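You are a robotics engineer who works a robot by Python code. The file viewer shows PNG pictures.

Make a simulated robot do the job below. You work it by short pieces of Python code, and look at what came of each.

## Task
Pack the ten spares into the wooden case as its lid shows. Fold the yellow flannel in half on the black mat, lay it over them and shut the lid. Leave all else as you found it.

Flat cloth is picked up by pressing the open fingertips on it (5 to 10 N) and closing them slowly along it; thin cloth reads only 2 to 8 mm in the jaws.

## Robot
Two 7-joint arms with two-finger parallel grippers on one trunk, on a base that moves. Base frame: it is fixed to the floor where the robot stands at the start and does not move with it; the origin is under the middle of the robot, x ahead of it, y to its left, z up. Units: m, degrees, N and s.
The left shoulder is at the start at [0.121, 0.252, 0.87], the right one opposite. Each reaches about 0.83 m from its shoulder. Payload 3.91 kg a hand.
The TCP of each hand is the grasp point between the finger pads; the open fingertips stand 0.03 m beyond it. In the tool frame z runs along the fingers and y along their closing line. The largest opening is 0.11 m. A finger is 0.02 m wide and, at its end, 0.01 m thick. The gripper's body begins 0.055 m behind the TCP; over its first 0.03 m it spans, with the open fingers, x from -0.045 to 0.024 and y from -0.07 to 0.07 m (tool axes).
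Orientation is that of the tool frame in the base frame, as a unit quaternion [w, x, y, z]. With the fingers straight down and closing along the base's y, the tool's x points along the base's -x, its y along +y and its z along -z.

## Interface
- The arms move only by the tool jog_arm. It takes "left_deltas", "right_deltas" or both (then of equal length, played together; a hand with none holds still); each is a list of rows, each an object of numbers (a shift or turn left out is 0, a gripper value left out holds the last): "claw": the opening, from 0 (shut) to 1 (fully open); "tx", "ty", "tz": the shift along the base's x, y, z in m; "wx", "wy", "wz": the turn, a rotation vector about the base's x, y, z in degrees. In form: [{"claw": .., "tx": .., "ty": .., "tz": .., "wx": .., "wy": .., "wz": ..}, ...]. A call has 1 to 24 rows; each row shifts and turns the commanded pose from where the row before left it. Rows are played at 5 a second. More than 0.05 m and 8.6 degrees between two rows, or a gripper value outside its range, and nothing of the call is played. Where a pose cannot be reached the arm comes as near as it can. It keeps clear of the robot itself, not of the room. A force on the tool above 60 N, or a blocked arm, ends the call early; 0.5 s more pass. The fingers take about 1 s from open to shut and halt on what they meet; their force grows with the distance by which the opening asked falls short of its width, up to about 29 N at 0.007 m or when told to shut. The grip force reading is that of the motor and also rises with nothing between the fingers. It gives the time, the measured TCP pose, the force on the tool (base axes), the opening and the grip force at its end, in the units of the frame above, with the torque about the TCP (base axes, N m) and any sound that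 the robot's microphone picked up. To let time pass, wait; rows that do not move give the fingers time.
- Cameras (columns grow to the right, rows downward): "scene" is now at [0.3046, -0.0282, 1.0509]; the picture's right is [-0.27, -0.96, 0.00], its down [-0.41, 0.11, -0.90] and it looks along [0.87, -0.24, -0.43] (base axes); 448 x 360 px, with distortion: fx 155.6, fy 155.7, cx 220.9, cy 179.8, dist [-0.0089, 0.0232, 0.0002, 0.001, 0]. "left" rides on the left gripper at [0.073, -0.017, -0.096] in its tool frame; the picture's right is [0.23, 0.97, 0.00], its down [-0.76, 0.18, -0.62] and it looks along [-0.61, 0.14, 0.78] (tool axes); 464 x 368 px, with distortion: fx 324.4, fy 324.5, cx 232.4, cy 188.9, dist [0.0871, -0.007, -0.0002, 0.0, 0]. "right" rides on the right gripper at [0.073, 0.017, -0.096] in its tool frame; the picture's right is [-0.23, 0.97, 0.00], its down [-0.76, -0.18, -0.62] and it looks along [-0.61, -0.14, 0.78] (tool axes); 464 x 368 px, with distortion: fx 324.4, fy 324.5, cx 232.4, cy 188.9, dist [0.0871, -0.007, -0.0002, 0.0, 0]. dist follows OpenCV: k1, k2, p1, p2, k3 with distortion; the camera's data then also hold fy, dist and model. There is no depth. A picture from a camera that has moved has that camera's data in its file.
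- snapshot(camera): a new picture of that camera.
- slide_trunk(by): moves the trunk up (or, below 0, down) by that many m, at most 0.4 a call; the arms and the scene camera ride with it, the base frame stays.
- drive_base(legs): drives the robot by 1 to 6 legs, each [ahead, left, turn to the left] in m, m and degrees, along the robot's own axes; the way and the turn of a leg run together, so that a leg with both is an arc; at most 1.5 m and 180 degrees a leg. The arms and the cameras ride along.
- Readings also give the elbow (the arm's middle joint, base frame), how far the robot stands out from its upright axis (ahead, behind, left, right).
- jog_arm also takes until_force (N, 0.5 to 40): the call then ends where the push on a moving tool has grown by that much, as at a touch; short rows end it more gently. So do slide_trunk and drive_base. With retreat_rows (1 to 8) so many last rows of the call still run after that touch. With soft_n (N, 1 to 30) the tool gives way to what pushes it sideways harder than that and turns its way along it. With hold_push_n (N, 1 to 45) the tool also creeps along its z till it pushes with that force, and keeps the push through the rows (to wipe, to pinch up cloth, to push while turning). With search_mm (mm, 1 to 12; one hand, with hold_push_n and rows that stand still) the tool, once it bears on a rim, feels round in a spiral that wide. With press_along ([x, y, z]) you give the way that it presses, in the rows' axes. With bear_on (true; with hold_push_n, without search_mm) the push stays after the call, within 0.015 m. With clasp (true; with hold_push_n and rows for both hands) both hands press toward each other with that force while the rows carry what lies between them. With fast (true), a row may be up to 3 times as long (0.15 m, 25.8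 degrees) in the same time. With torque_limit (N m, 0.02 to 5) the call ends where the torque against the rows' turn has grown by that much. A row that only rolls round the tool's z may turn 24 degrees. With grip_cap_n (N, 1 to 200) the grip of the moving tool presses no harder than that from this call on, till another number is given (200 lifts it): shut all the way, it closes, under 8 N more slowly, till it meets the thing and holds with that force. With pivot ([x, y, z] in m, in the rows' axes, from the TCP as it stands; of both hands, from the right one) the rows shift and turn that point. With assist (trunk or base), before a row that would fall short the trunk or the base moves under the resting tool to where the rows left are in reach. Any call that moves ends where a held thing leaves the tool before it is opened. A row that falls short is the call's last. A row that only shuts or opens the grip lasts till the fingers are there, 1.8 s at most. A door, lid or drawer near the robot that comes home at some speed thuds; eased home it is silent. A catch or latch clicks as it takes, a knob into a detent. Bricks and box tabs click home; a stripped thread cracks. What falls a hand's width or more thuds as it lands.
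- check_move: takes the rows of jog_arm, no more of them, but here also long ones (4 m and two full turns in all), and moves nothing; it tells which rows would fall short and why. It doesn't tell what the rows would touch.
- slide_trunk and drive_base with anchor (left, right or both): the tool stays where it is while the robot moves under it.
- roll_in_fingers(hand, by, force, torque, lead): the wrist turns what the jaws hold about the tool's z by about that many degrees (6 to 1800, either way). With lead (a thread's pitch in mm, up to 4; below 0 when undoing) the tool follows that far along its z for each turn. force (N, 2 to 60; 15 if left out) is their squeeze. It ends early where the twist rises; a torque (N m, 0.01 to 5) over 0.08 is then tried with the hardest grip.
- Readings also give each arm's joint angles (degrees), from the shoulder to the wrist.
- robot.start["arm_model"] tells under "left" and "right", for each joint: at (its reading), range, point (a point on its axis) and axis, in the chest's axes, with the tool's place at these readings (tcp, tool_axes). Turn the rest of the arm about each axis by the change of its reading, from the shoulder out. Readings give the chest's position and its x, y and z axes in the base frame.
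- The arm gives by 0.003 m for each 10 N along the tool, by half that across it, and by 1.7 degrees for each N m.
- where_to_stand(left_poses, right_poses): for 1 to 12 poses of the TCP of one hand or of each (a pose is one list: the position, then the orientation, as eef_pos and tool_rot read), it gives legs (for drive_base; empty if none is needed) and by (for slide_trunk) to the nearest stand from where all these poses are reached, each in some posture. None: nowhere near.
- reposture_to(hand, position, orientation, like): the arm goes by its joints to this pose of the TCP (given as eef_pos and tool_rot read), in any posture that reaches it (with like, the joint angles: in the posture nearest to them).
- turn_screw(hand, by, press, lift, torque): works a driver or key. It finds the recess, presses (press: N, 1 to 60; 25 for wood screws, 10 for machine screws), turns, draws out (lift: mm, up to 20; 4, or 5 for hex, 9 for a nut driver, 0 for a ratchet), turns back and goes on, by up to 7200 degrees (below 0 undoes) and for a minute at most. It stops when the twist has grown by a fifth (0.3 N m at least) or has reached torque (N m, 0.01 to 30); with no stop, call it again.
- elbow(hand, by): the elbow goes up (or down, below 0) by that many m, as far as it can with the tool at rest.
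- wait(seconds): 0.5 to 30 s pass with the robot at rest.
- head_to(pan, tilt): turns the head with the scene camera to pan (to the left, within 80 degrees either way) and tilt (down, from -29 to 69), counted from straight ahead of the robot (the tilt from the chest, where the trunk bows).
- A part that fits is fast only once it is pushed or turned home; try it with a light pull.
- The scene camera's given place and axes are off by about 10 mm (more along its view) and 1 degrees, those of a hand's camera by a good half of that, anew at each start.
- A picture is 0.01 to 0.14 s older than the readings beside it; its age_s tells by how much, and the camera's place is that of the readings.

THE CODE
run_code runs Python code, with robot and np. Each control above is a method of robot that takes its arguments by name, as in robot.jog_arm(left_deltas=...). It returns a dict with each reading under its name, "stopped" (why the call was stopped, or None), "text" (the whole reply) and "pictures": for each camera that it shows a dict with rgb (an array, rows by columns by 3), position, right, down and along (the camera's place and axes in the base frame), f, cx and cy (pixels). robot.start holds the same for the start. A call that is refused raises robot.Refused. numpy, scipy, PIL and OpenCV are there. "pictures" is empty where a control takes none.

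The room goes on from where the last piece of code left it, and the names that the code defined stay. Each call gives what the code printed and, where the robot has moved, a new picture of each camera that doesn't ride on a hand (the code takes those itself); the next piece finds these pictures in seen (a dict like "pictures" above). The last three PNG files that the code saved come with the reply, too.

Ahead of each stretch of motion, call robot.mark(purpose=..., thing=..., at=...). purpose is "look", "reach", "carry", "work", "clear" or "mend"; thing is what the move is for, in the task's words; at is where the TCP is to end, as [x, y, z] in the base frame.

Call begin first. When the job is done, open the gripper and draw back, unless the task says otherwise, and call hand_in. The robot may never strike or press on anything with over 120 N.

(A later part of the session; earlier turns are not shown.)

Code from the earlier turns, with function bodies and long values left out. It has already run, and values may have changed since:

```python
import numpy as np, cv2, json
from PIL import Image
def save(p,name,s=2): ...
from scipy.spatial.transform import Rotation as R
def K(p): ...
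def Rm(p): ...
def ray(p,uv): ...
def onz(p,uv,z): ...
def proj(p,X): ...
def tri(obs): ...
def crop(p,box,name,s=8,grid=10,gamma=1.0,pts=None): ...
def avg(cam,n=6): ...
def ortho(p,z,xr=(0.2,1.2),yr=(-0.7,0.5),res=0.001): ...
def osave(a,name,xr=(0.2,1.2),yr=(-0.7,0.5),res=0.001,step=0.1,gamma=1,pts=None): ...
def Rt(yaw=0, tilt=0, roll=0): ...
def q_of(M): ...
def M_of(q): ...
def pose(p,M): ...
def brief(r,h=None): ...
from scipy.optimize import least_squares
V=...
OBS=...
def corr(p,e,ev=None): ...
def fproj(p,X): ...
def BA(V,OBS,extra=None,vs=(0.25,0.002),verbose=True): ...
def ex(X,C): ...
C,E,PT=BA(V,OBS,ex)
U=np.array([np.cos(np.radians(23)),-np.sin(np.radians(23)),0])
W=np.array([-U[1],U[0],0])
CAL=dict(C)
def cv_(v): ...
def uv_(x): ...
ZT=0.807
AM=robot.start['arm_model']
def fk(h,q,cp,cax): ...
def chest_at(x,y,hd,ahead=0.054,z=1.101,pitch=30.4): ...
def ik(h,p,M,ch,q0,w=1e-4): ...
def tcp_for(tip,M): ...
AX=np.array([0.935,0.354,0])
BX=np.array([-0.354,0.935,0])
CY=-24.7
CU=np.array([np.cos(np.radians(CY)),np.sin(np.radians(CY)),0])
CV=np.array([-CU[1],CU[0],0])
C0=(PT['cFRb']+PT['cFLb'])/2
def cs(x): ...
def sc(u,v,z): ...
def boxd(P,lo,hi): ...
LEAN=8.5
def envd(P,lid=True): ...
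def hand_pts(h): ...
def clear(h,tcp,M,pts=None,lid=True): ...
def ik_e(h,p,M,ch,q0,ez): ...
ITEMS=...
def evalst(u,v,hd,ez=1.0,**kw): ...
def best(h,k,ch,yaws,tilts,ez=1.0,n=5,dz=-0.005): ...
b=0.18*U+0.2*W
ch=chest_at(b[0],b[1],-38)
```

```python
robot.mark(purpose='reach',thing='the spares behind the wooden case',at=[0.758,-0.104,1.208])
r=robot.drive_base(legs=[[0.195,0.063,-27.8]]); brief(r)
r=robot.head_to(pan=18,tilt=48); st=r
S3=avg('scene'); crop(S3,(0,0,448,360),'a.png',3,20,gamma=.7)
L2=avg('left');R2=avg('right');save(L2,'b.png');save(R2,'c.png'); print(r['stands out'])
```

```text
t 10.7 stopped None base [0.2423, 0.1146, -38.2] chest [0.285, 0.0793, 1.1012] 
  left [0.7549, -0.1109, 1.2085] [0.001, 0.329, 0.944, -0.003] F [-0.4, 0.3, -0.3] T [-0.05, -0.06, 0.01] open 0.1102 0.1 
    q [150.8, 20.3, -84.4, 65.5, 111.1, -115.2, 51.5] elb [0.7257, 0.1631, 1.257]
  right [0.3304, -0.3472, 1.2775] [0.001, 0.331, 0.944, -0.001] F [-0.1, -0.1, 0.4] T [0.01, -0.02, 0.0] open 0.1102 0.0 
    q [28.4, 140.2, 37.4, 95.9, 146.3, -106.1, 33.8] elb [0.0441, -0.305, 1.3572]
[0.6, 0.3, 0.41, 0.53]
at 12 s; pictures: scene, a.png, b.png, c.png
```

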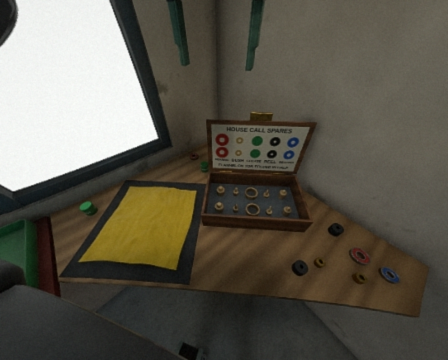

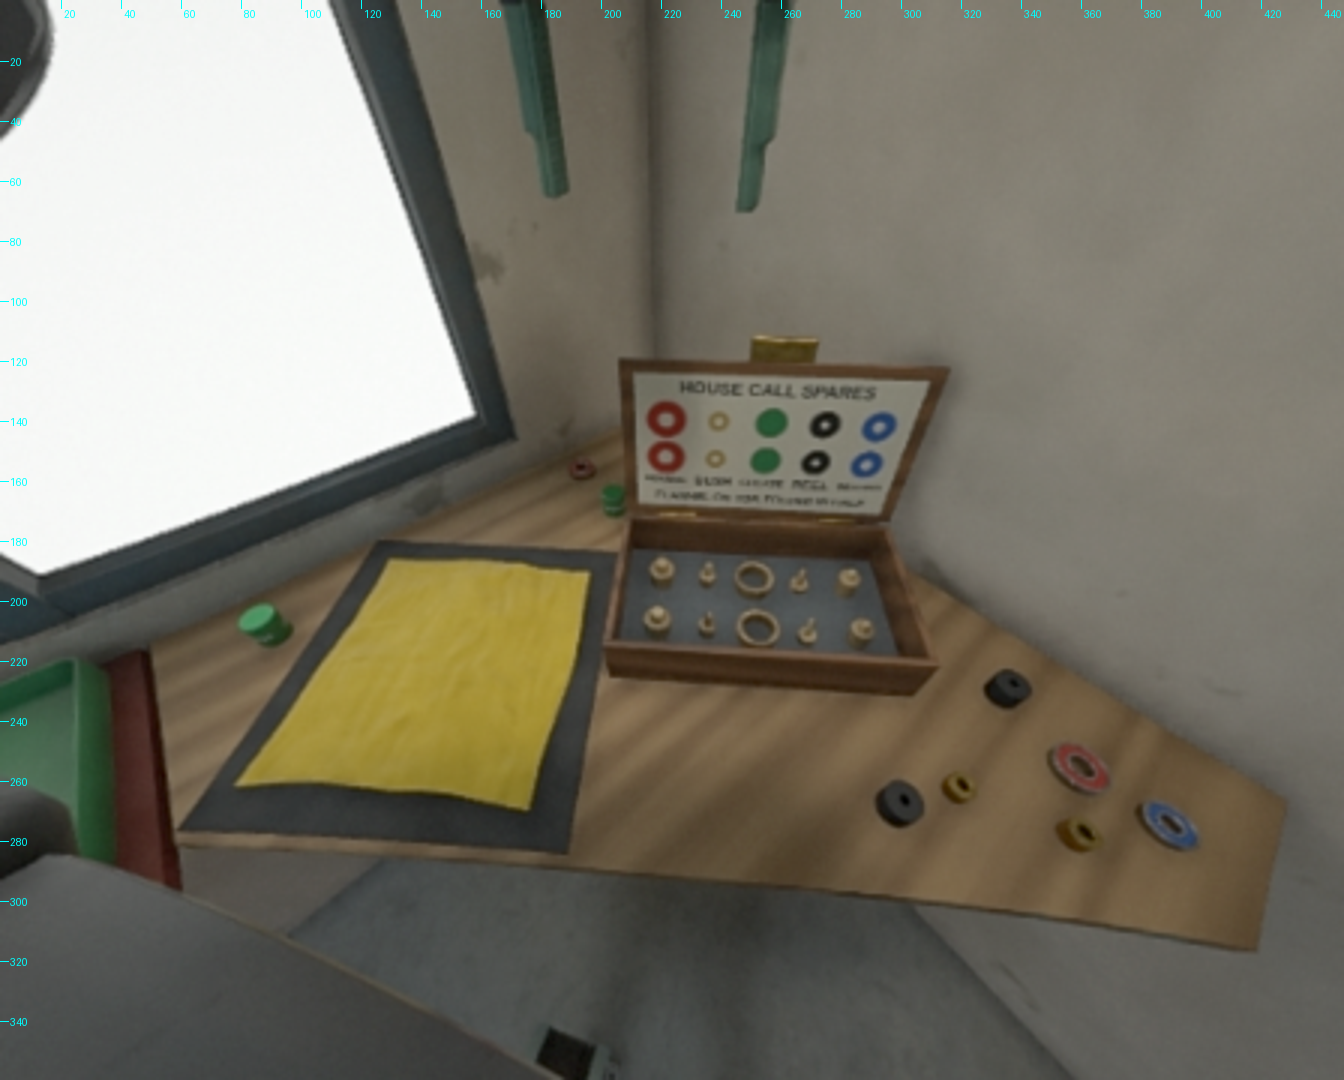

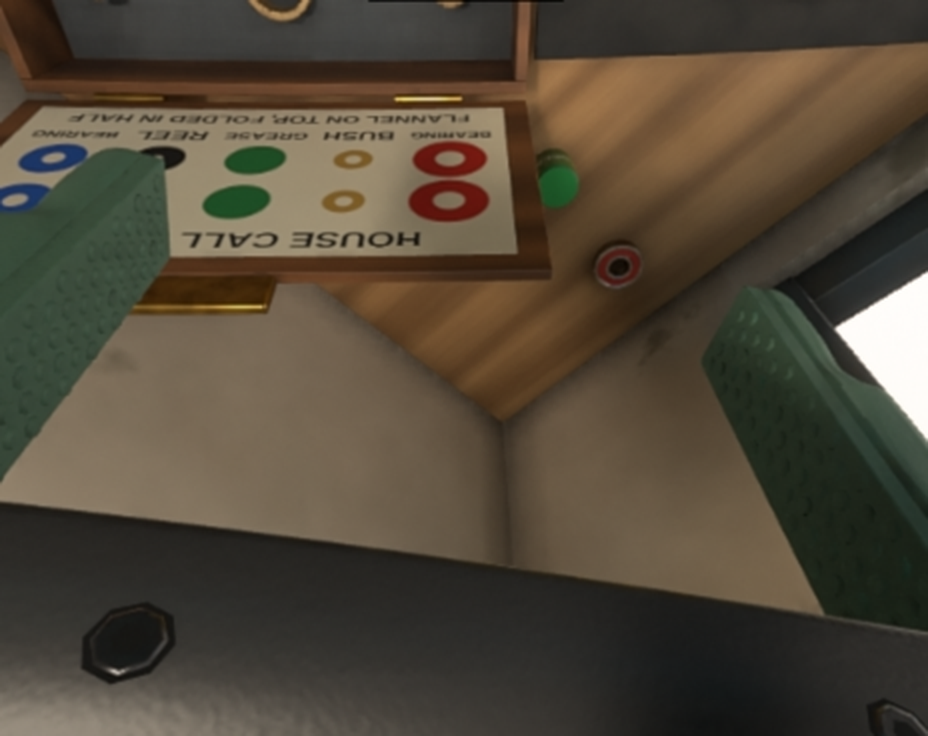

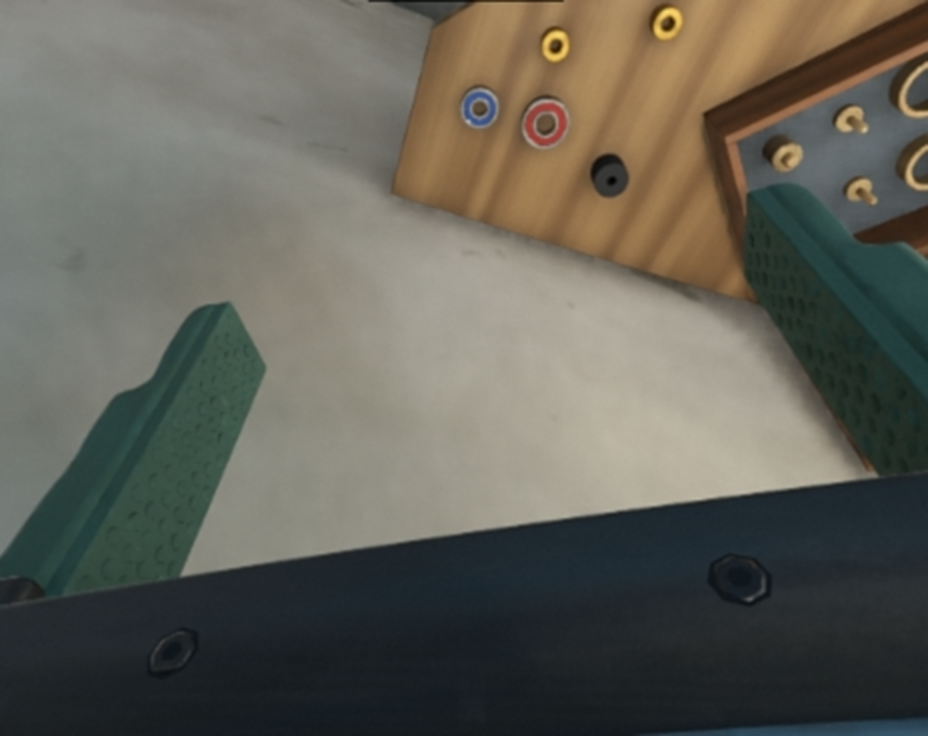

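```python
V.update({'S3':('scene',S3),'L2':('left',L2),'R2':('right',R2)})
def tool_cam(p,s,h):
    # camera expressed in the tool frame
    M=M_of(s[h+'_tool_rot']);q=dict(p);q['position']=M.T@(np.array(p['position'])-np.array(s[h+'_eef_pos']))
    q['right'],q['down'],q['along']=(M.T@Rm(p)).T;return q
TC={'left':tool_cam(L2,st,'left'),'right':tool_cam(R2,st,'right')}
for h in TC: print(h,TC[h]['position'],TC[h]['along'])
tips=np.array([(x,y,z) for x in(-.01,.01) for y in(-.0551,.0551) for z in (0.03,0.02,0.01,0)])
def side(p,boxes,name,s,pts=None,gamma=1,grid=10):
    ims=[]
    for b in boxes:
        crop(p,b,'/tmp/_t.png',s,grid,gamma,pts);ims.append(Image.open('/tmp/_t.png').copy())
    W_=sum(i.width for i in ims);im=Image.new('RGB',(W_,max(i.height for i in ims)));x=0
    for i in ims: im.paste(i,(x,0));x+=i.width
    im.save(name)
side(L2,[(20,60,110,170),(335,125,425,235)],'a.png',8,fproj(corr(TC['left'],CAL['left']),tips),.7)
side(R2,[(65,135,155,245),(355,75,445,185)],'b.png',8,fproj(corr(TC['right'],CAL['right']),tips),.7)
crop(L2,(0,0,340,220),'c.png',4,10,1,fproj(cv_('L2'),np.array(list(PT.values()))))
print(fproj(corr(TC['left'],np.zeros(6)),tips[::4]),fproj(corr(TC['right'],np.zeros(6)),tips[::4]))
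```

```text
left [ 0.0729 -0.0177 -0.0956] [-0.6073  0.1407  0.7819]
right [ 0.0735  0.0169 -0.0962] [-0.6068 -0.1426  0.7819]
[[105.9355 138.5146]
 [340.1657 184.4471]
 [105.0555  95.1699]
 [359.873  149.8893]] [[127.8882 184.2398]
 [361.2522 138.7815]
 [108.6019 149.8798]
 [362.3381  95.6532]]
at 12 s; pictures: _t.png, b.png, c.png
```

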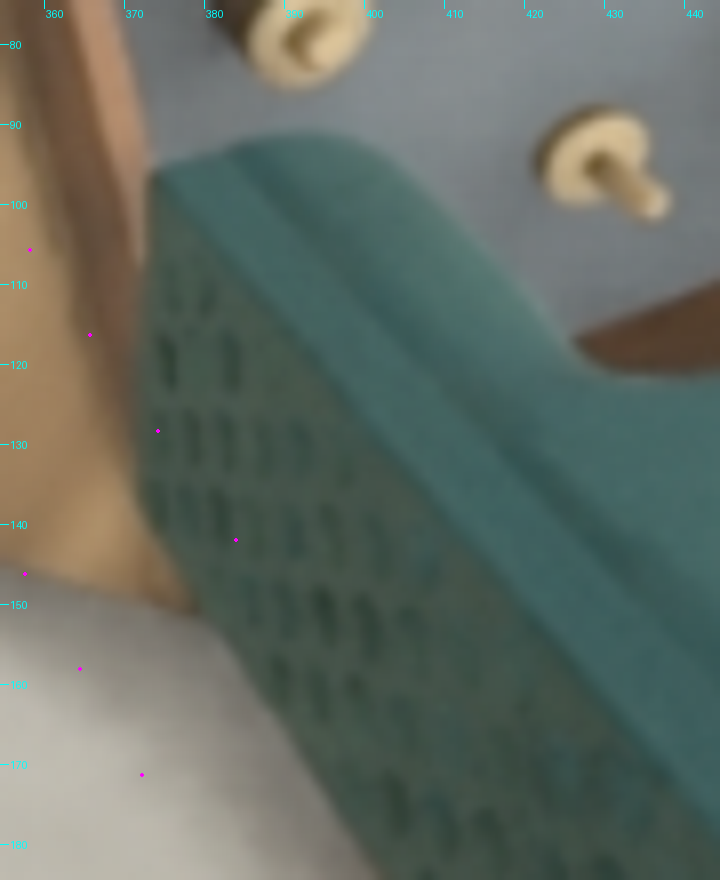

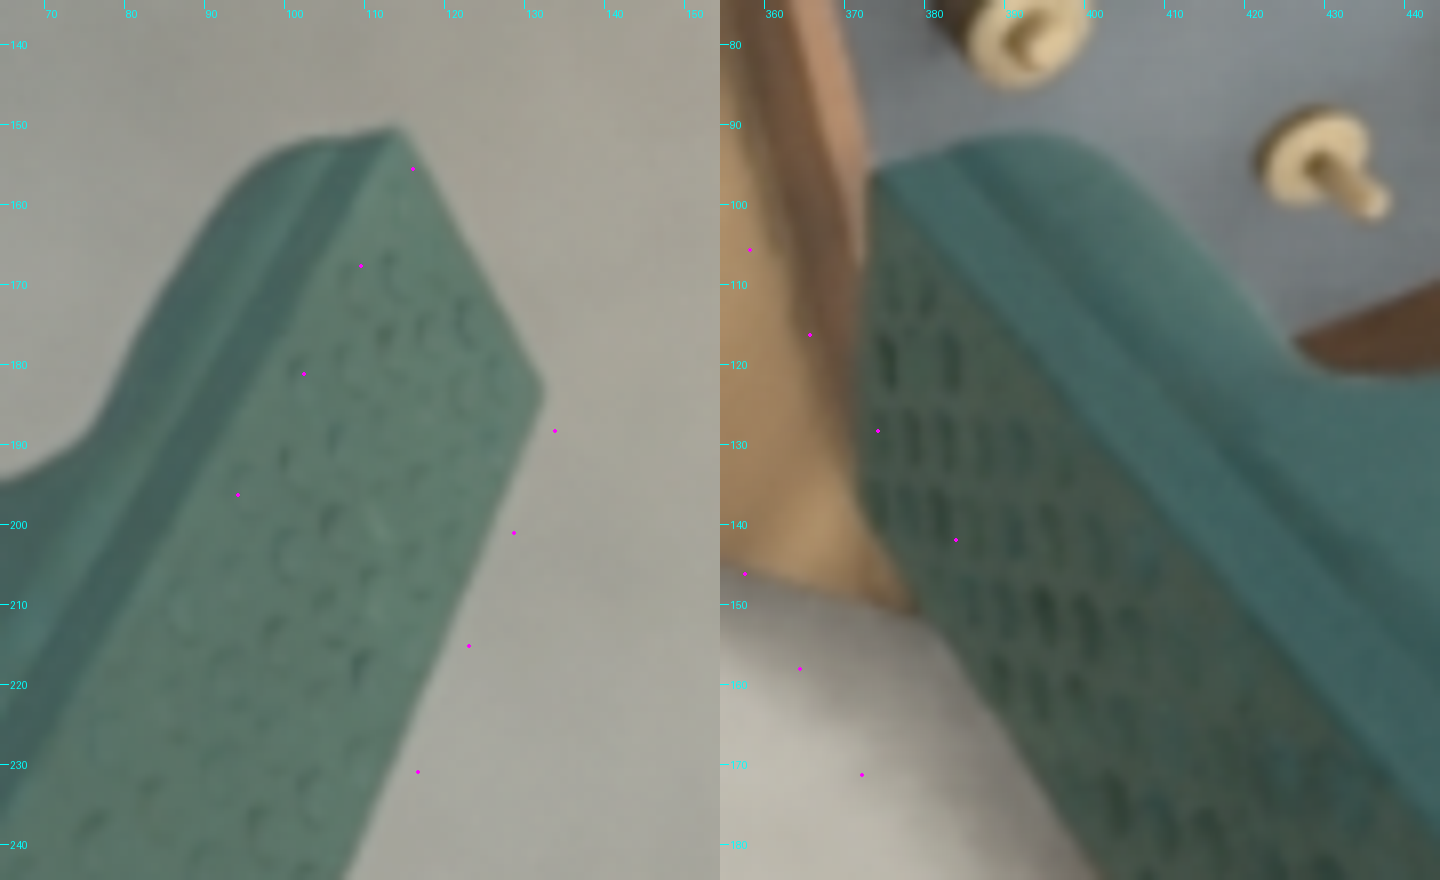

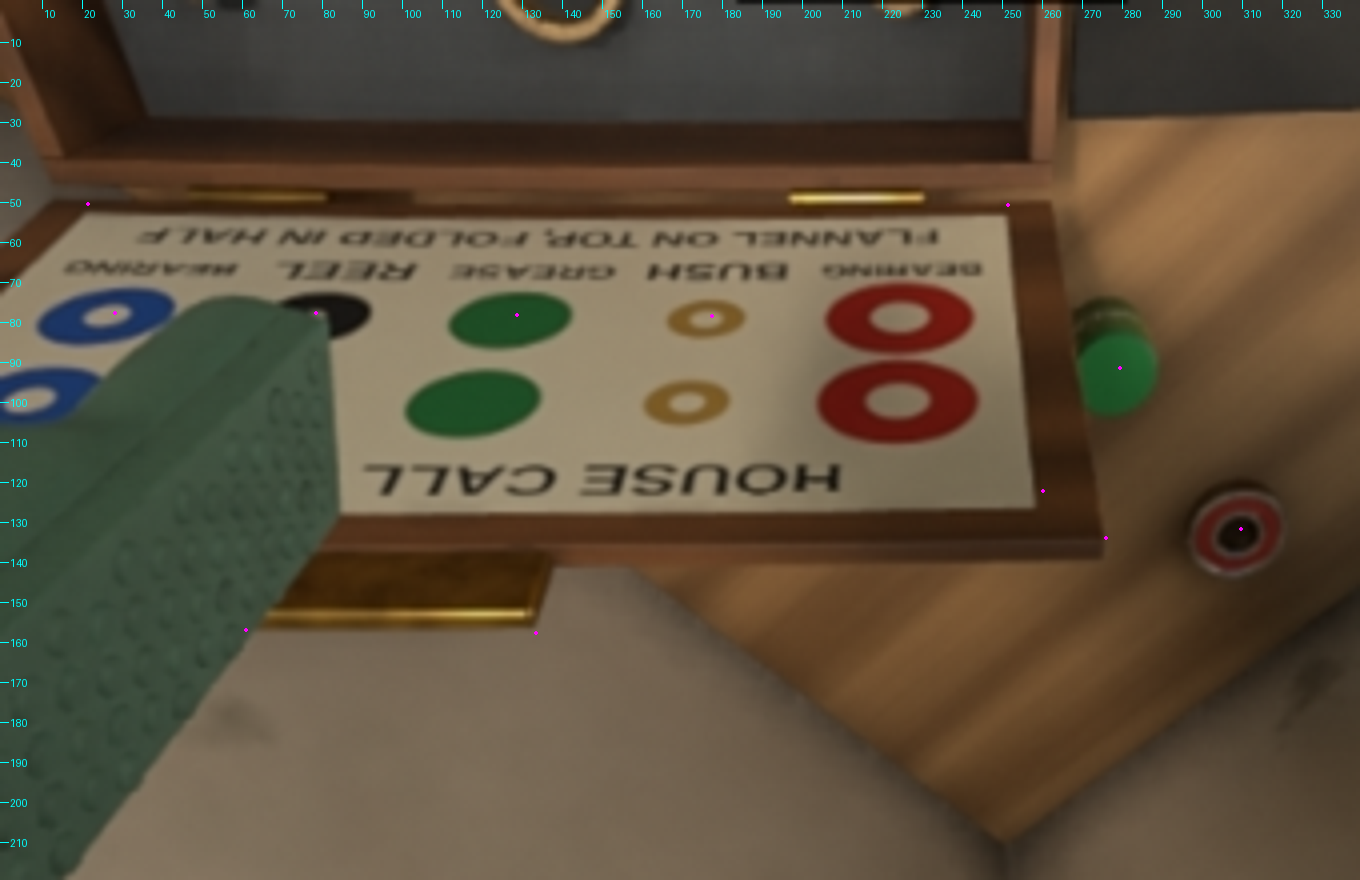

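View /workdir/runs/start0/a.png

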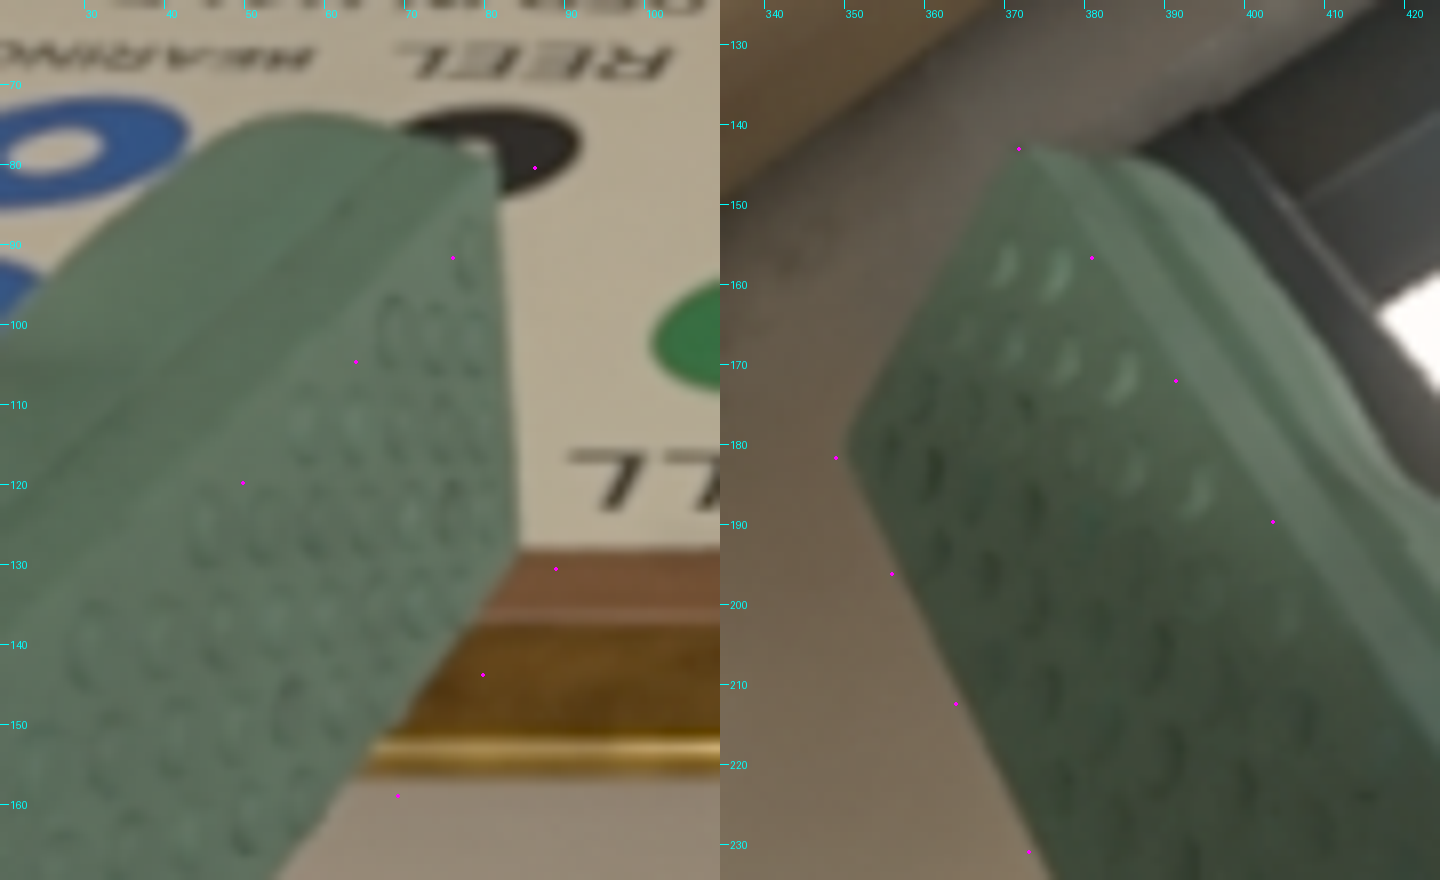

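```python
def side(p,boxes,name,s,pts=None,gamma=1,grid=10):
    ims=[]
    for b in boxes:
        crop(p,b,'/tmp/_t.bmp',s,grid,gamma,pts);ims.append(Image.open('/tmp/_t.bmp').copy())
    W_=sum(i.width for i in ims);im=Image.new('RGB',(W_,max(i.height for i in ims)));x=0
    for i in ims: im.paste(i,(x,0));x+=i.width
    im.save(name)
allp=np.array(list(PT.values()))
crop(S3,(180,100,325,240),'a.png',9,10,.7,fproj(cv_('S3'),allp))
crop(R2,(185,0,464,125),'b.png',5,10,1,fproj(cv_('R2'),allp))
side(S3,[(50,170,200,295),(280,210,440,325)],'c.png',5,fproj(cv_('S3'),allp),.7)
for v in('S3','R2','L2'):
    print(v,{k:tuple(fproj(cv_(v),x)[0].round(1)) for k,x in PT.items() if 0<fproj(cv_(v),x)[0][0]<464 and 0<fproj(cv_(v),x)[0][1]<330}.__repr__().replace('np.float64',''))
```

```text
S3 {'reelA': ((301.2), (266.8)), 'bushA': ((320.8), (261.8)), 'reelB': ((337.2), (227.6)), 'redA': ((360.3), (255.6)), 'bushB': ((361.9), (277.8)), 'blueA': ((390.0), (274.8)), 'tabR': ((430.7), (267.7)), 'tabNR': ((420.1), (317.6)), 'cFRb': ((304.1), (232.2)), 'cFRt': ((313.0), (222.0)), 'cFLb': ((202.8), (225.4)), 'cFLt': ((200.7), (215.0)), 'matNR': ((189.0), (284.9)), 'matFL': ((125.3), (179.8)), 'matNL': ((58.1), (277.5)), 'flNR': ((175.8), (270.0)), 'flNL': ((77.3), (262.5)), 'flFL': ((128.7), (186.1)), 'flFR': ((196.3), (190.1)), 'tinL': ((85.0), (206.0)), 'tinF': ((203.6), (163.9)), 'redF': ((193.3), (155.5)), 'lb1': ((288.3), (154.6)), 'lk1': ((271.5), (154.0)), 'lg1': ((254.6), (153.4)), 'ly1': ((237.9), (152.7)), 'lidTL': ((205.6), (119.6)), 'lidTR': ((316.6), (122.7)), 'tabTL': ((250.4), (111.4)), 'tabTR': ((272.7), (112.3)), 'labBL': ((212.4), (167.8)), 'labBR': ((292.8), (171.3)), 'cupB': ((250.9), (192.2)), 'cupF': ((252.4), (208.8)), 'pRedF': ((218.7), (203.7)), 'pRedB': ((220.1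), (187.3)), 'pBlueF': ((288.2), (207.6)), 'pReelF': ((270.7), (206.8)), 'pBlueB': ((284.1), (190.4)), 'pReelB': ((267.5), (189.7)), 'pBushF': ((235.6), (204.6)), 'pBushB': ((235.7), (188.0)), 'blueF': ((211.4), (159.1))}
R2 {'bushA': ((333.3), (9.1)), 'reelB': ((305.3), (88.6)), 'redA': ((272.1), (59.7)), 'bushB': ((277.2), (20.3)), 'blueA': ((239.1), (51.9)), 'tabR': ((194.7), (94.2)), 'tabNR': ((215.5), (11.6)), 'cFRb': ((350.9), (54.5)), 'cFRt': ((362.0), (66.9)), 'lb1': ((433.6), (173.5)), 'lidTR': ((432.7), (232.5)), 'labBR': ((396.0), (156.2)), 'pBlueF': ((395.7), (79.4)), 'pReelF': ((432.1), (62.5)), 'pBlueB': ((402.2), (113.3)), 'pReelB': ((436.6), (99.2))}
L2 {'tinF': ((279.4), (91.4)), 'redF': ((309.8), (131.8)), 'lb1': ((28.2), (77.7)), 'lk1': ((78.6), (77.7)), 'lg1': ((128.7), (78.3)), 'ly1': ((177.4), (78.5)), 'lidTL': ((275.9), (134.0)), 'tabTL': ((133.4), (157.8)), 'tabTR': ((61.0), (157.1)), 'labBL': ((251.5), (50.6)), 'labBR': ((21.5), (50.5)), 'blueF': ((260.2), (122.2))}
at 12 s; pictures: a.png, b.png, c.png
```

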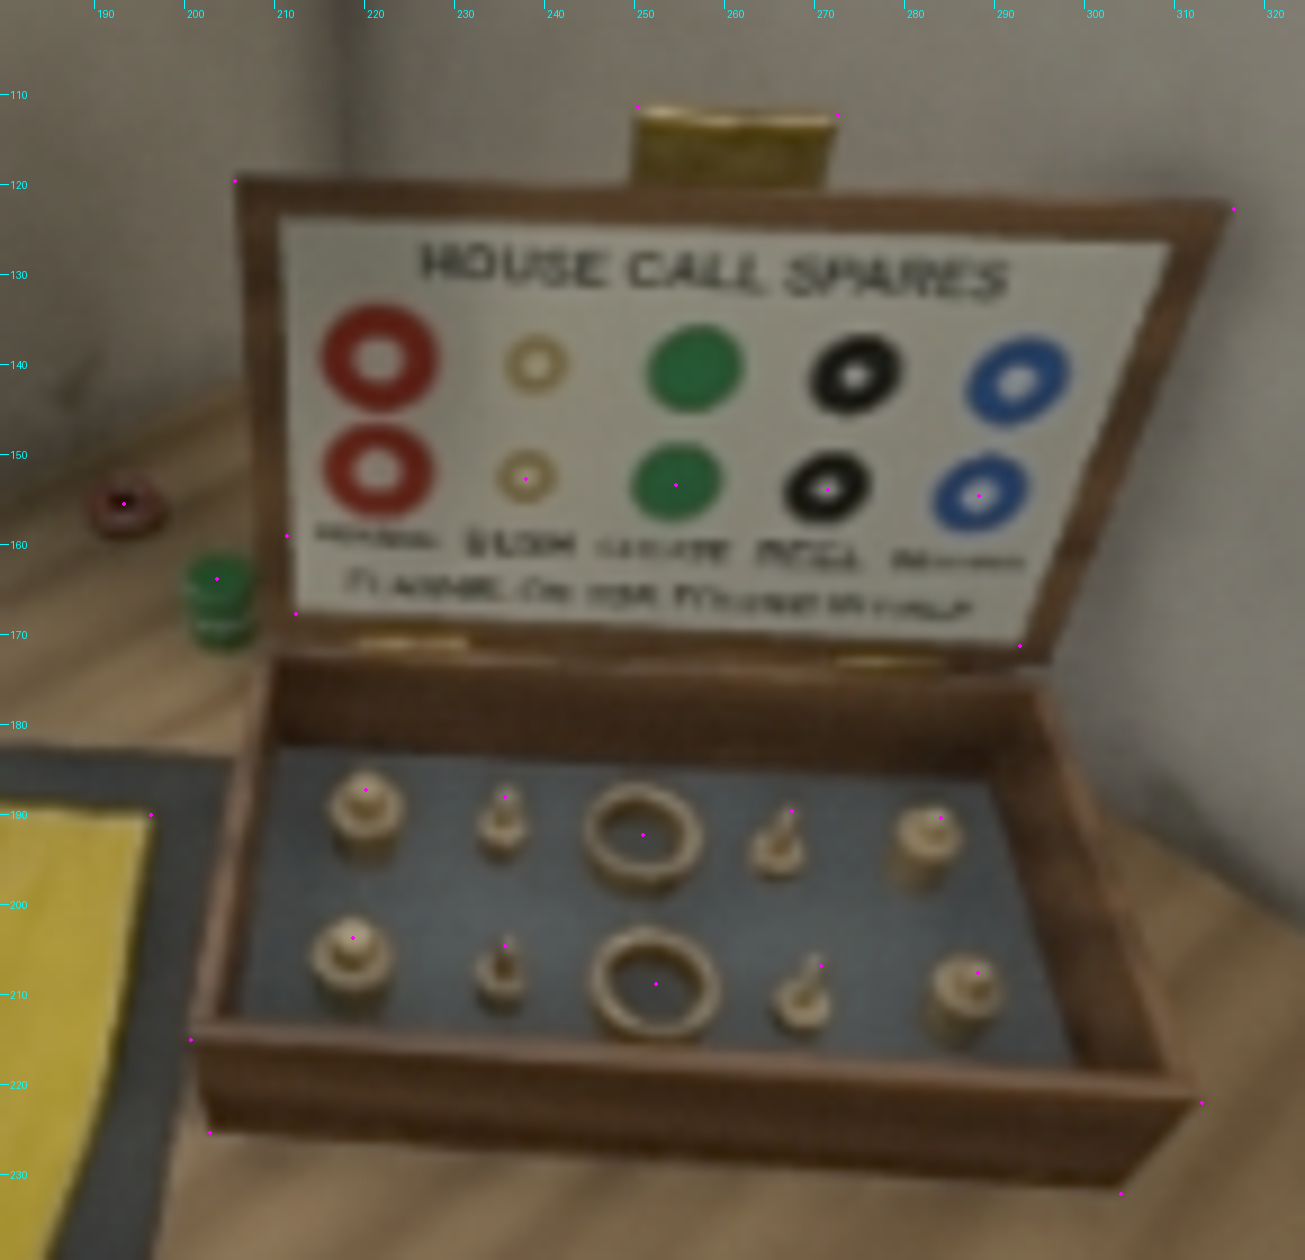

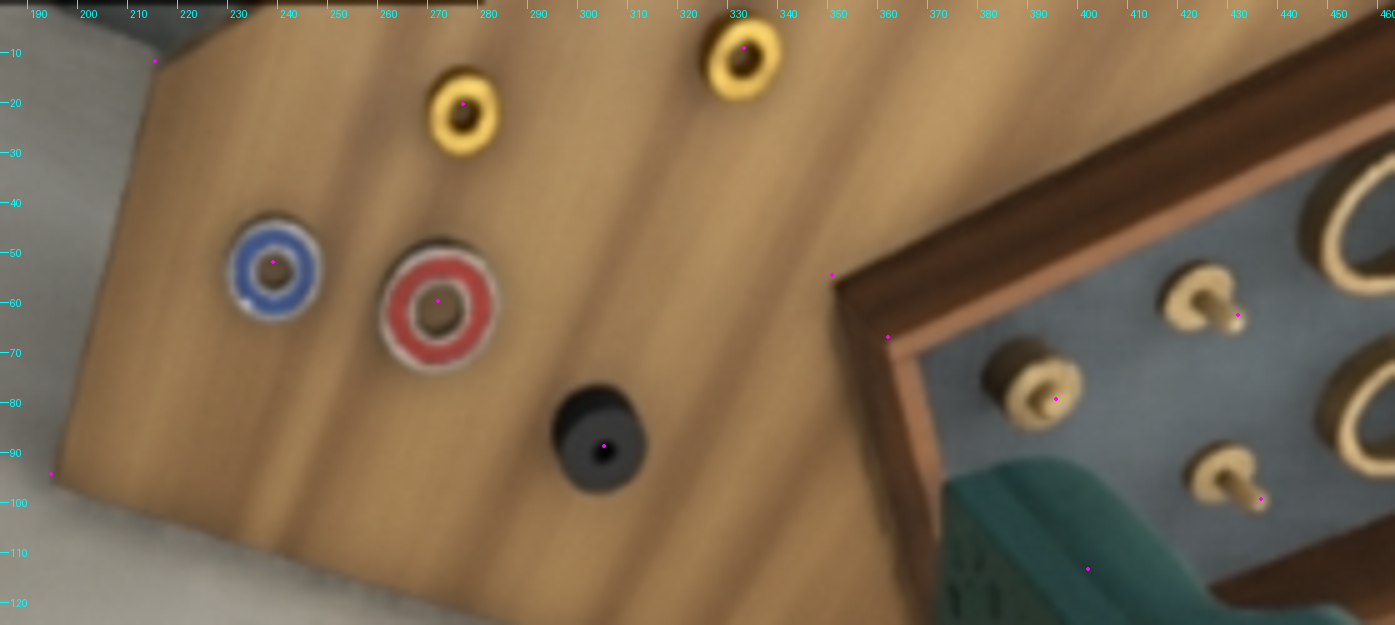

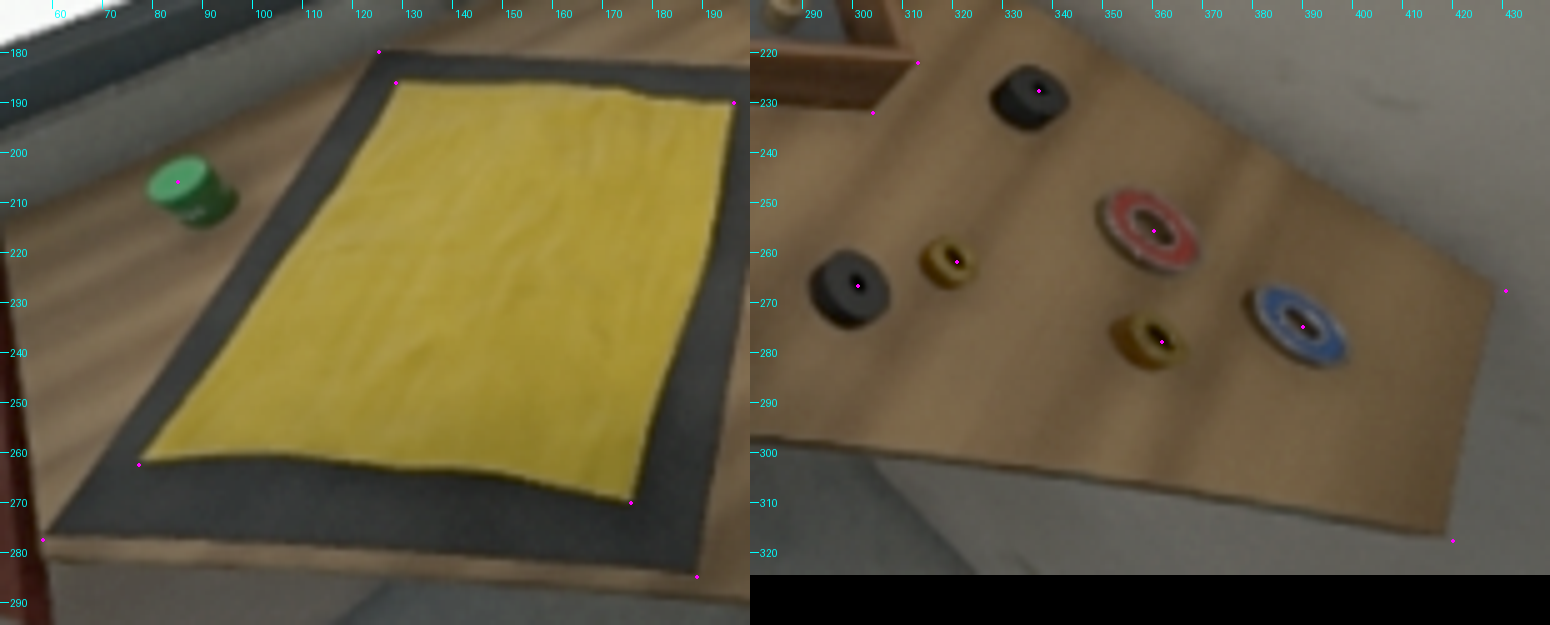

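```python
def add(v,d):
    for k,uv in d.items(): OBS.setdefault(k,{})[v]=uv
add('S3',{'reelA':(300.9,266.2),'bushA':(320.3,261.2),'reelB':(336.8,227.1),'redA':(359.7,254.8),'bushB':(361.3,277),'blueA':(389.4,274.1),'tabR':(428.6,267.2),'tabNR':(418.6,316.4),
'cFRb':(304,231.6),'cFRt':(312.7,221.4),'cFLb':(202.8,224.9),'cFLt':(200.7,214.6),'matNR':(189,284.1),'matFL':(125.4,179.5),'matNL':(58.5,276.6),'flNR':(176,269.4),'flNL':(77.6,261.7),'flFL':(129,185.8),'flFR':(196.3,190),
'tinL':(85,205.4),'tinF':(203.8,163.8),'redF':(193.4,155.1),'lb1':(288.3,154.4),'lk1':(271.3,153.7),'lg1':(254.6,153.1),'ly1':(237.9,152.5),'lidTL':(205.5,119),'lidTR':(316.5,122),'labBL':(212.5,167.5),'labBR':(292.3,171),'cupB':(250.9,191.9),'cupF':(252.2,208.7)})
add('R2',{'bushA':(333.4,11.2),'reelB':(305.2,90),'redA':(272.1,61.6),'bushB':(277.4,22.5),'blueA':(239.4,53.8),'tabR':(195,96),'tabNR':(215.7,13.6),'cFRb':(351.2,56.2),'cFRt':(362.2,68.8),'pBlueF':(394.8,81),'pReelF':(431.8,64.2),'pReelB':(436.2,100)})
add('L2',{'tinF':(278.3,92.6),'redF':(308.8,133.2),'lb1':(26.3,78.3),'lg1':(127.2,79.3),'ly1':(176,79.1),'lidTL':(275.5,134.5),'labBL':(251,53.3),'labBR':(20.7,52.4),'corner':(250.7,210.3)})
add('L1',{'corner':(25,250.5)})
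FT={'left':[((.01,-.0551,.03),(81.3,78)),((-.01,-.0551,.03),(84.6,127.5)),((.01,.0551,.03),(371.7,142)),((-.01,.0551,.03),(349.6,180.2))],
    'right':[((.01,-.0551,.03),(114.2,149.8)),((-.01,-.0551,.03),(132.9,183.7)),((.01,.0551,.03),(373.2,95.8)),((-.01,.0551,.03),(371.2,138))]}
for h in FT:
    X=np.array([a for a,b in FT[h]]);uv=np.array([b for a,b in FT[h]])
    s=least_squares(lambda e:np.r_[(fproj(corr(TC[h],e),X)-uv).ravel()/.5,e[:3]/np.radians(.7),e[3:]/.02],np.zeros(6),x_scale=.01);print(h,np.degrees(s.x[:3]),s.x[3:]*1000,s.fun[:8]*.5)
def ex(X,C):
    z=[X[k][2] for k in('tabR','tabNR','cFRb','cFLb','corner')]+[X[k][2]-.002 for k in('matNR','matFL','matNL')]
    res=list((np.array(z)-np.mean(z))/.001)
    for h in FT: res+=list(((fproj(corr(TC[h],C[h]),np.array([a for a,b in FT[h]]))-np.array([b for a,b in FT[h]]))/1.0).ravel())
    return res
C,E,P2=BA(V,OBS,ex);CAL=dict(C);PT.update(P2)
for k in('tabR','cFRb','cFLb','corner','tinL','tinF','redF','cupF','cupB','pRedB','pBlueB','reelA','bushA','blueA','redA'):print(k,PT[k])
```

```text
left [-0.4621 -0.2903 -0.0828] [ 2.3804  0.3308 16.0269] [-0.1348 -0.5709  0.3773  0.6819  0.4183 -0.4771 -0.7202  0.4865]
right [-0.6562  0.2355 -0.1006] [-3.8331 -1.8398  1.9077] [-0.0593 -0.3125  0.2886  0.3804  0.1251 -0.7098 -0.3411  0.7526]
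cost 52.89032756090755 490
scene [ 0.8538 -0.4644  0.0698] [ 3.5474 -3.0003 11.8162]
left [0.0639 0.9421 0.1323] [-0.9314  1.348  16.5854]
right [ 0.4577  0.2992 -0.284 ] [-4.042   1.0322  1.8087]
S0 [ 0.14 -0.06  0.09] [ 0.8 -0.7 -0.8] rms 0.22 []
S1 [ 0.01 -0.08 -0.02] [-0.3 -0.8  0.7] rms 0.29 []
S2 [-0.02 -0.02 -0.02] [-0.1 -0.4 -0.6] rms 0.16 []
L0 [-0.03 -0.1   0.07] [ 1.1 -0.7 -0.4] rms 0.13 []
L1 [ 0.01  0.08 -0.02] [ 1.4 -1.1 -1.3] rms 0.18 []
R0 [-0.05  0.04  0.1 ] [-1.8  0.3  1.5] rms 0.1 []
R1 [-0.04  0.07  0.05] [-1.8  1.   1.6] rms 0.14 []
S3 [-0.06  0.07  0.02] [0.7 0.8 0.7] rms 0.13 []
L2 [0.13 0.01 0.13] [ 0.8  0.1 -1.5] rms 0.08 []
R2 [0.27 0.01 0.05] [-1.   1.7  0.3] rms 0.15 []
tabR [ 0.3741 -0.5146  0.8022]
cFRb [ 0.5394 -0.2976  0.8038]
cFLb [ 0.6625 -0.0265  0.8038]
corner [ 1.1191 -0.2322  0.8029]
tinL [0.8343 0.2972 0.8376]
tinF [ 0.8949 -0.0983  0.8365]
redF [ 0.9912 -0.0765  0.8135]
cupF [ 0.6488 -0.1833  0.8294]
cupB [ 0.7093 -0.2104  0.8277]
pRedB [ 0.7518 -0.1155  0.8458]
pBlueB [ 0.6657 -0.3052  0.8467]
reelA [ 0.4672 -0.217   0.8269]
bushA [ 0.4606 -0.2736  0.8187]
blueA [ 0.3897 -0.407   0.8103]
redA [ 0.44   -0.3821  0.8118]
at 12 s; pictures: none, as the robot has not moved
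```

```python
from scipy.spatial.transform import Slerp
from scipy.ndimage import map_coordinates, gaussian_filter1d
ZT=0.803
C0=(PT['cFRb']+PT['cFLb'])/2; C0[2]=ZT
d=PT['cFLb']-PT['cFRb'];CY=-np.degrees(np.arctan2(d[0],d[1]));CU=np.array([np.cos(np.radians(CY)),np.sin(np.radians(CY)),0]); CV=np.array([-CU[1],CU[0],0]);print(CY)
def cur(h): return np.array(st[h+'_eef_pos']),M_of(st[h+'_tool_rot'])
def curtip(h): p,M=cur(h); return p+0.03*M[:,2]
def dense(h,wps,rad=0.03):
    # wps: list of (fingertip pos, M); corners are rounded
    p0,M0=cur(h);T=[p0+0.03*M0[:,2]]+[np.array(w[0],float) for w in wps];Ms=[M0]+[w[1] for w in wps]
    L=[max(np.linalg.norm(T[i+1]-T[i]),0.28*R.from_matrix(Ms[i+1]@Ms[i].T).magnitude(),1e-5) for i in range(len(wps))]
    s=np.r_[0,np.cumsum(L)];n=max(int(s[-1]/0.001),20);ss=np.linspace(0,s[-1],n)
    Pp=np.stack([np.interp(ss,s,np.array(T)[:,k]) for k in range(3)],1)
    Q=Slerp(s,R.from_matrix(np.array(Ms)))(np.clip(ss,0,s[-1])).as_quat()
    for i in range(1,n):
        if Q[i]@Q[i-1]<0:Q[i]*=-1
    if len(wps)>1 and rad>0:
        sg=rad/2/(s[-1]/n);m=min(int(4*sg)+1,n-1)
        def sm(A):
            B=np.r_[2*A[0]-A[m:0:-1],A,2*A[-1]-A[-2:-m-2:-1]];return gaussian_filter1d(B,sg,axis=0,mode='nearest')[m:m+n]
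        P2=sm(Pp);Q2=sm(Q);P2[0]=Pp[0];P2[-1]=Pp[-1];Q2[0]=Q[0];Q2[-1]=Q[-1];Pp,Q=P2,Q2
    return Pp,R.from_quat(Q).as_matrix(),s[-1]
def mkrows(h,wps,claw=None,step=0.036,rad=0.03,n=None,cl_span=(0,0.8)):
    Pp,Ms,Ltot=dense(h,wps,rad)
    if n is None: n=min(24,max(2,int(np.ceil(Ltot/step+1.5))))
    w=np.ones(n)
    if n>=4: w[0]=.55;w[-1]=.35;w[-2]=.75
    elif n>=2: w[-1]=.6
    f=np.r_[0,np.cumsum(w)]/w.sum();idx=(f*(len(Pp)-1)).round().astype(int)
    ps=[Pp[i]-0.03*Ms[i][:,2] for i in idx];ms=[Ms[i] for i in idx];rows=[]
    c0=st[h+'_opening']/0.11
    for i in range(n):
        dp=ps[i+1]-ps[i];dw=np.degrees(R.from_matrix(ms[i+1]@ms[i].T).as_rotvec())
        row=dict(zip(('tx','ty','tz','wx','wy','wz'),[float(round(a,5)) for a in np.r_[dp,dw]]))
        if claw is not None: row['claw']=float(np.clip(c0+(claw-c0)*np.clip((f[i+1]-cl_span[0])/(cl_span[1]-cl_span[0]),0,1),0,1))
        rows.append(row)
    return rows,ps,ms
LIDOPEN=True
def simulate(h,ps,ms,verbose=False):
    q=np.array(st[h+'_joint angles']);ch=(st['chest position'],st['chest axes']);worst={}
    for i,(p,M) in enumerate(zip(ps,ms)):
        q,e,pts=ik(h,p,M,ch,q);c=clear(h,p,M,pts,LIDOPEN)
        fp=np.array([(x,y*(st[h+'_opening']/2+.015),z) for x in(-.01,.01) for y in(-1,0,1) for z in(.03,0,-.03)])@M.T+p
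        D=envd(fp,LIDOPEN);k=min([k for k in D if k not in('tab','case')],key=lambda k:D[k].min());c['fing']=(k,round(float(D[k].min()),3))
        if verbose: print(i,p.round(3),q.round(0),round(e,4),pts[3].round(2),c)
        for k,v in c.items():
            if k not in worst or v[1]<worst[k][1]: worst[k]=v+(i,)
    return worst,q.round(0),pts[3].round(3)
def plan(h,wps,verbose=False,**kw):
    rows,ps,ms=mkrows(h,wps,**kw)
    print('rows',len(rows),*simulate(h,ps,ms,verbose))
    print(robot.check_move(**{h+'_deltas':rows})['text']);return rows
def realclear(h):
    t,A,pts=fk(h,st[h+'_joint angles'],st['chest position'],st['chest axes']);return clear(h,t,A,pts,LIDOPEN)
def run(h,rows,**kw):
    global st
    st=robot.jog_arm(**{h+'_deltas':rows},**kw);rep(h);return st
def rep(h):
    print('t',st['clock'],'stop',st['stopped'],'tip',curtip(h),'F',st[h+'_force'],'open',st[h+'_opening'],st[h+'_grasp_force'],'q',st[h+'_joint angles'],'elb',st[h+'_elbow'],'chest',st['chest position'])
    print('   ',realclear(h),{k:st[k] for k in st if k not in robot.start})
def go(h,wps,claw=None,step=0.036,rad=0.03,n=None,cl_span=(0,0.8),**kw):
    rows,ps,ms=mkrows(h,wps,claw,step,rad,n,cl_span);return run(h,rows,**kw)
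def shot(h,name=None,n=4):
    p=avg(h,n)
    if name: V[name]=(h,p)
    return corr(p,CAL[h])
M=Rt(10,15);tip=PT['tinL']+[0,0,0.045]-0.012*np.array([np.cos(.17),np.sin(.17),0])
rows=plan('left',[((0.77,0.15,1.06),Rt(-8,10)),(tip,M)],True,claw=0.6,rad=0.1)
```

```text
-24.416376792689874
0 [ 0.754 -0.111  1.209] [ 151.   20.  -85.   65.  111. -115.   51.] 0.0 [0.73 0.16 1.26] {'hand': ('w2', 0.167), 'upper': ('w1', 0.139), 'fore': ('w1', 0.139), 'fing': ('ltab', 0.147)}
1 [ 0.755 -0.094  1.201] [ 151.   24.  -85.   71.  112. -114.   55.] 0.0 [0.73 0.18 1.25] {'hand': ('w2', 0.182), 'upper': ('w1', 0.123), 'fore': ('w1', 0.123), 'fing': ('ltab', 0.145)}
2 [ 0.756 -0.063  1.187] [ 151.   31.  -85.   81.  112. -112.   61.] 0.0 [0.75 0.22 1.24] {'hand': ('w1', 0.188), 'upper': ('w1', 0.099), 'fore': ('w1', 0.099), 'fing': ('lid', 0.146)}
3 [ 0.758 -0.033  1.174] [ 151.   37.  -85.   89.  112. -111.   66.] 0.0 [0.76 0.25 1.24] {'hand': ('w1', 0.178), 'upper': ('w1', 0.079), 'fore': ('w1', 0.079), 'fing': ('lid', 0.146)}
4 [ 0.759 -0.003  1.16 ] [ 151.   43.  -86.   97.  112. -110.   71.] 0.0 [0.76 0.28 1.23] {'hand': ('w1', 0.168), 'upper': ('w1', 0.064), 'fore': ('w1', 0.064), 'fing': ('lid', 0.142)}
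5 [0.76  0.027 1.146] [ 151.   48.  -86.  103.  111. -110.   75.] 0.0 [0.76 0.32 1.22] {'hand': ('w1', 0.158), 'upper': ('w1', 0.052), 'fore': ('w1', 0.052), 'fing': ('lid', 0.141)}
6 [0.761 0.058 1.132] [ 151.   54.  -86.  110.  111. -109.   78.] 0.0 [0.76 0.35 1.2 ] {'hand': ('w1', 0.149), 'upper': ('w1', 0.042), 'fore': ('w1', 0.042), 'fing': ('lid', 0.147)}
7 [0.763 0.088 1.117] [ 151.   60.  -87.  115.  109. -109.   80.] 0.0 [0.75 0.38 1.19] {'hand': ('w1', 0.14), 'upper': ('w1', 0.036), 'fore': ('w1', 0.036), 'fing': ('w1', 0.158)}
8 [0.765 0.116 1.102] [ 151.   66.  -87.  120.  108. -109.   82.] 0.0 [0.75 0.41 1.17] {'hand': ('w1', 0.131), 'upper': ('w1', 0.033), 'fore': ('w1', 0.033), 'fing': ('w1', 0.149)}
9 [0.768 0.144 1.084] [ 150.   72.  -88.  124.  105. -109.   83.] 0.0 [0.74 0.43 1.16] {'hand': ('w1', 0.121), 'upper': ('w1', 0.033), 'fore': ('w1', 0.033), 'fing': ('w1', 0.138)}
10 [0.773 0.168 1.063] [ 149.   77.  -89.  127.  102. -108.   83.] 0.0 [0.72 0.46 1.14] {'hand': ('w1', 0.111), 'upper': ('w1', 0.036), 'fore': ('w1', 0.036), 'fing': ('w1', 0.128)}
11 [0.779 0.189 1.04 ] [ 147.   82.  -90.  130.   98. -106.   83.] 0.0 [0.71 0.48 1.12] {'hand': ('w1', 0.101), 'upper': ('w1', 0.042), 'fore': ('w1', 0.042), 'fing': ('w1', 0.117)}
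12 [0.786 0.211 1.015] [ 145.   87.  -92.  132.   94. -105.   81.] 0.0 [0.69 0.5  1.11] {'hand': ('w1', 0.09), 'upper': ('w1', 0.05), 'fore': ('w1', 0.05), 'fing': ('w1', 0.105)}
13 [0.793 0.231 0.99 ] [ 143.   92.  -94.  133.   89. -102.   80.] 0.0 [0.68 0.52 1.1 ] {'hand': ('w1', 0.08), 'upper': ('w1', 0.061), 'fore': ('w1', 0.061), 'fing': ('w1', 0.094)}
14 [0.8   0.251 0.965] [140.  97. -96. 134.  84. -99.  79.] 0.0 [0.66 0.53 1.09] {'hand': ('w1', 0.069), 'upper': ('w1', 0.072), 'fore': ('w1', 0.072), 'fing': ('w1', 0.083)}
15 [0.807 0.271 0.94 ] [137. 100. -98. 134.  80. -95.  78.] 0.0 [0.64 0.54 1.08] {'hand': ('w1', 0.059), 'upper': ('w1', 0.085), 'fore': ('w1', 0.085), 'fing': ('shelf', 0.055)}
16 [0.812 0.286 0.921] [ 135.  103. -100.  133.   76.  -92.   77.] 0.0 [0.63 0.55 1.07] {'hand': ('w1', 0.051), 'upper': ('w1', 0.094), 'fore': ('w1', 0.086), 'fing': ('shelf', 0.032)}
17 [0.815 0.294 0.912] [ 134.  104. -101.  133.   75.  -91.   77.] 0.0 [0.62 0.56 1.07] {'hand': ('w1', 0.047), 'upper': ('w1', 0.098), 'fore': ('w1', 0.082), 'fing': ('shelf', 0.021)}
rows 17 {'hand': ('w1', 0.047, 17), 'upper': ('w1', 0.033, 8), 'fore': ('w1', 0.033, 8), 'fing': ('shelf', 0.021, 17)} [ 134.  104. -101.  133.   75.  -91.   77.] [0.62  0.556 1.073]
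every row is in reach
at 12 s; pictures: scene
```

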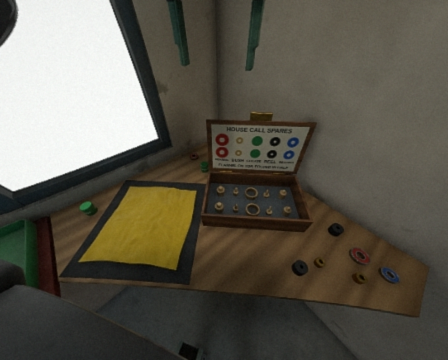

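```python
robot.mark(purpose='reach',thing='grease tin',at=[0.826,0.296,0.855])
run('left',rows)
p=shot('left','L3');crop(p,(0,0,464,368),'a.png',3,20,1,fproj(p,np.array(list(PT.values()))))
print(cur('left'),tip)
```

```text
t 15.9 stop None tip [0.8224 0.2951 0.8822] F [0.2, -0.1, 0.0] open 0.0659 0.0 q [140.8, 104.6, -106.2, 132.8, 74.1, -92.6, 76.3] elb [0.6198, 0.5551, 1.0629] chest [0.2849, 0.0795, 1.1004]
    {'hand': ('w1', 0.048), 'upper': ('w1', 0.098), 'fore': ('w1', 0.082)} {"left joints allow a turn about the tool's z of": [250.0, -90.0]}
(array([0.8148, 0.2938, 0.9112]), array([[-0.9511, -0.1746,  0.2548],
       [-0.1689,  0.9846,  0.0443],
       [-0.2586, -0.0009, -0.966 ]])) [0.8225 0.2951 0.8826]
at 16 s; pictures: scene, a.png
```

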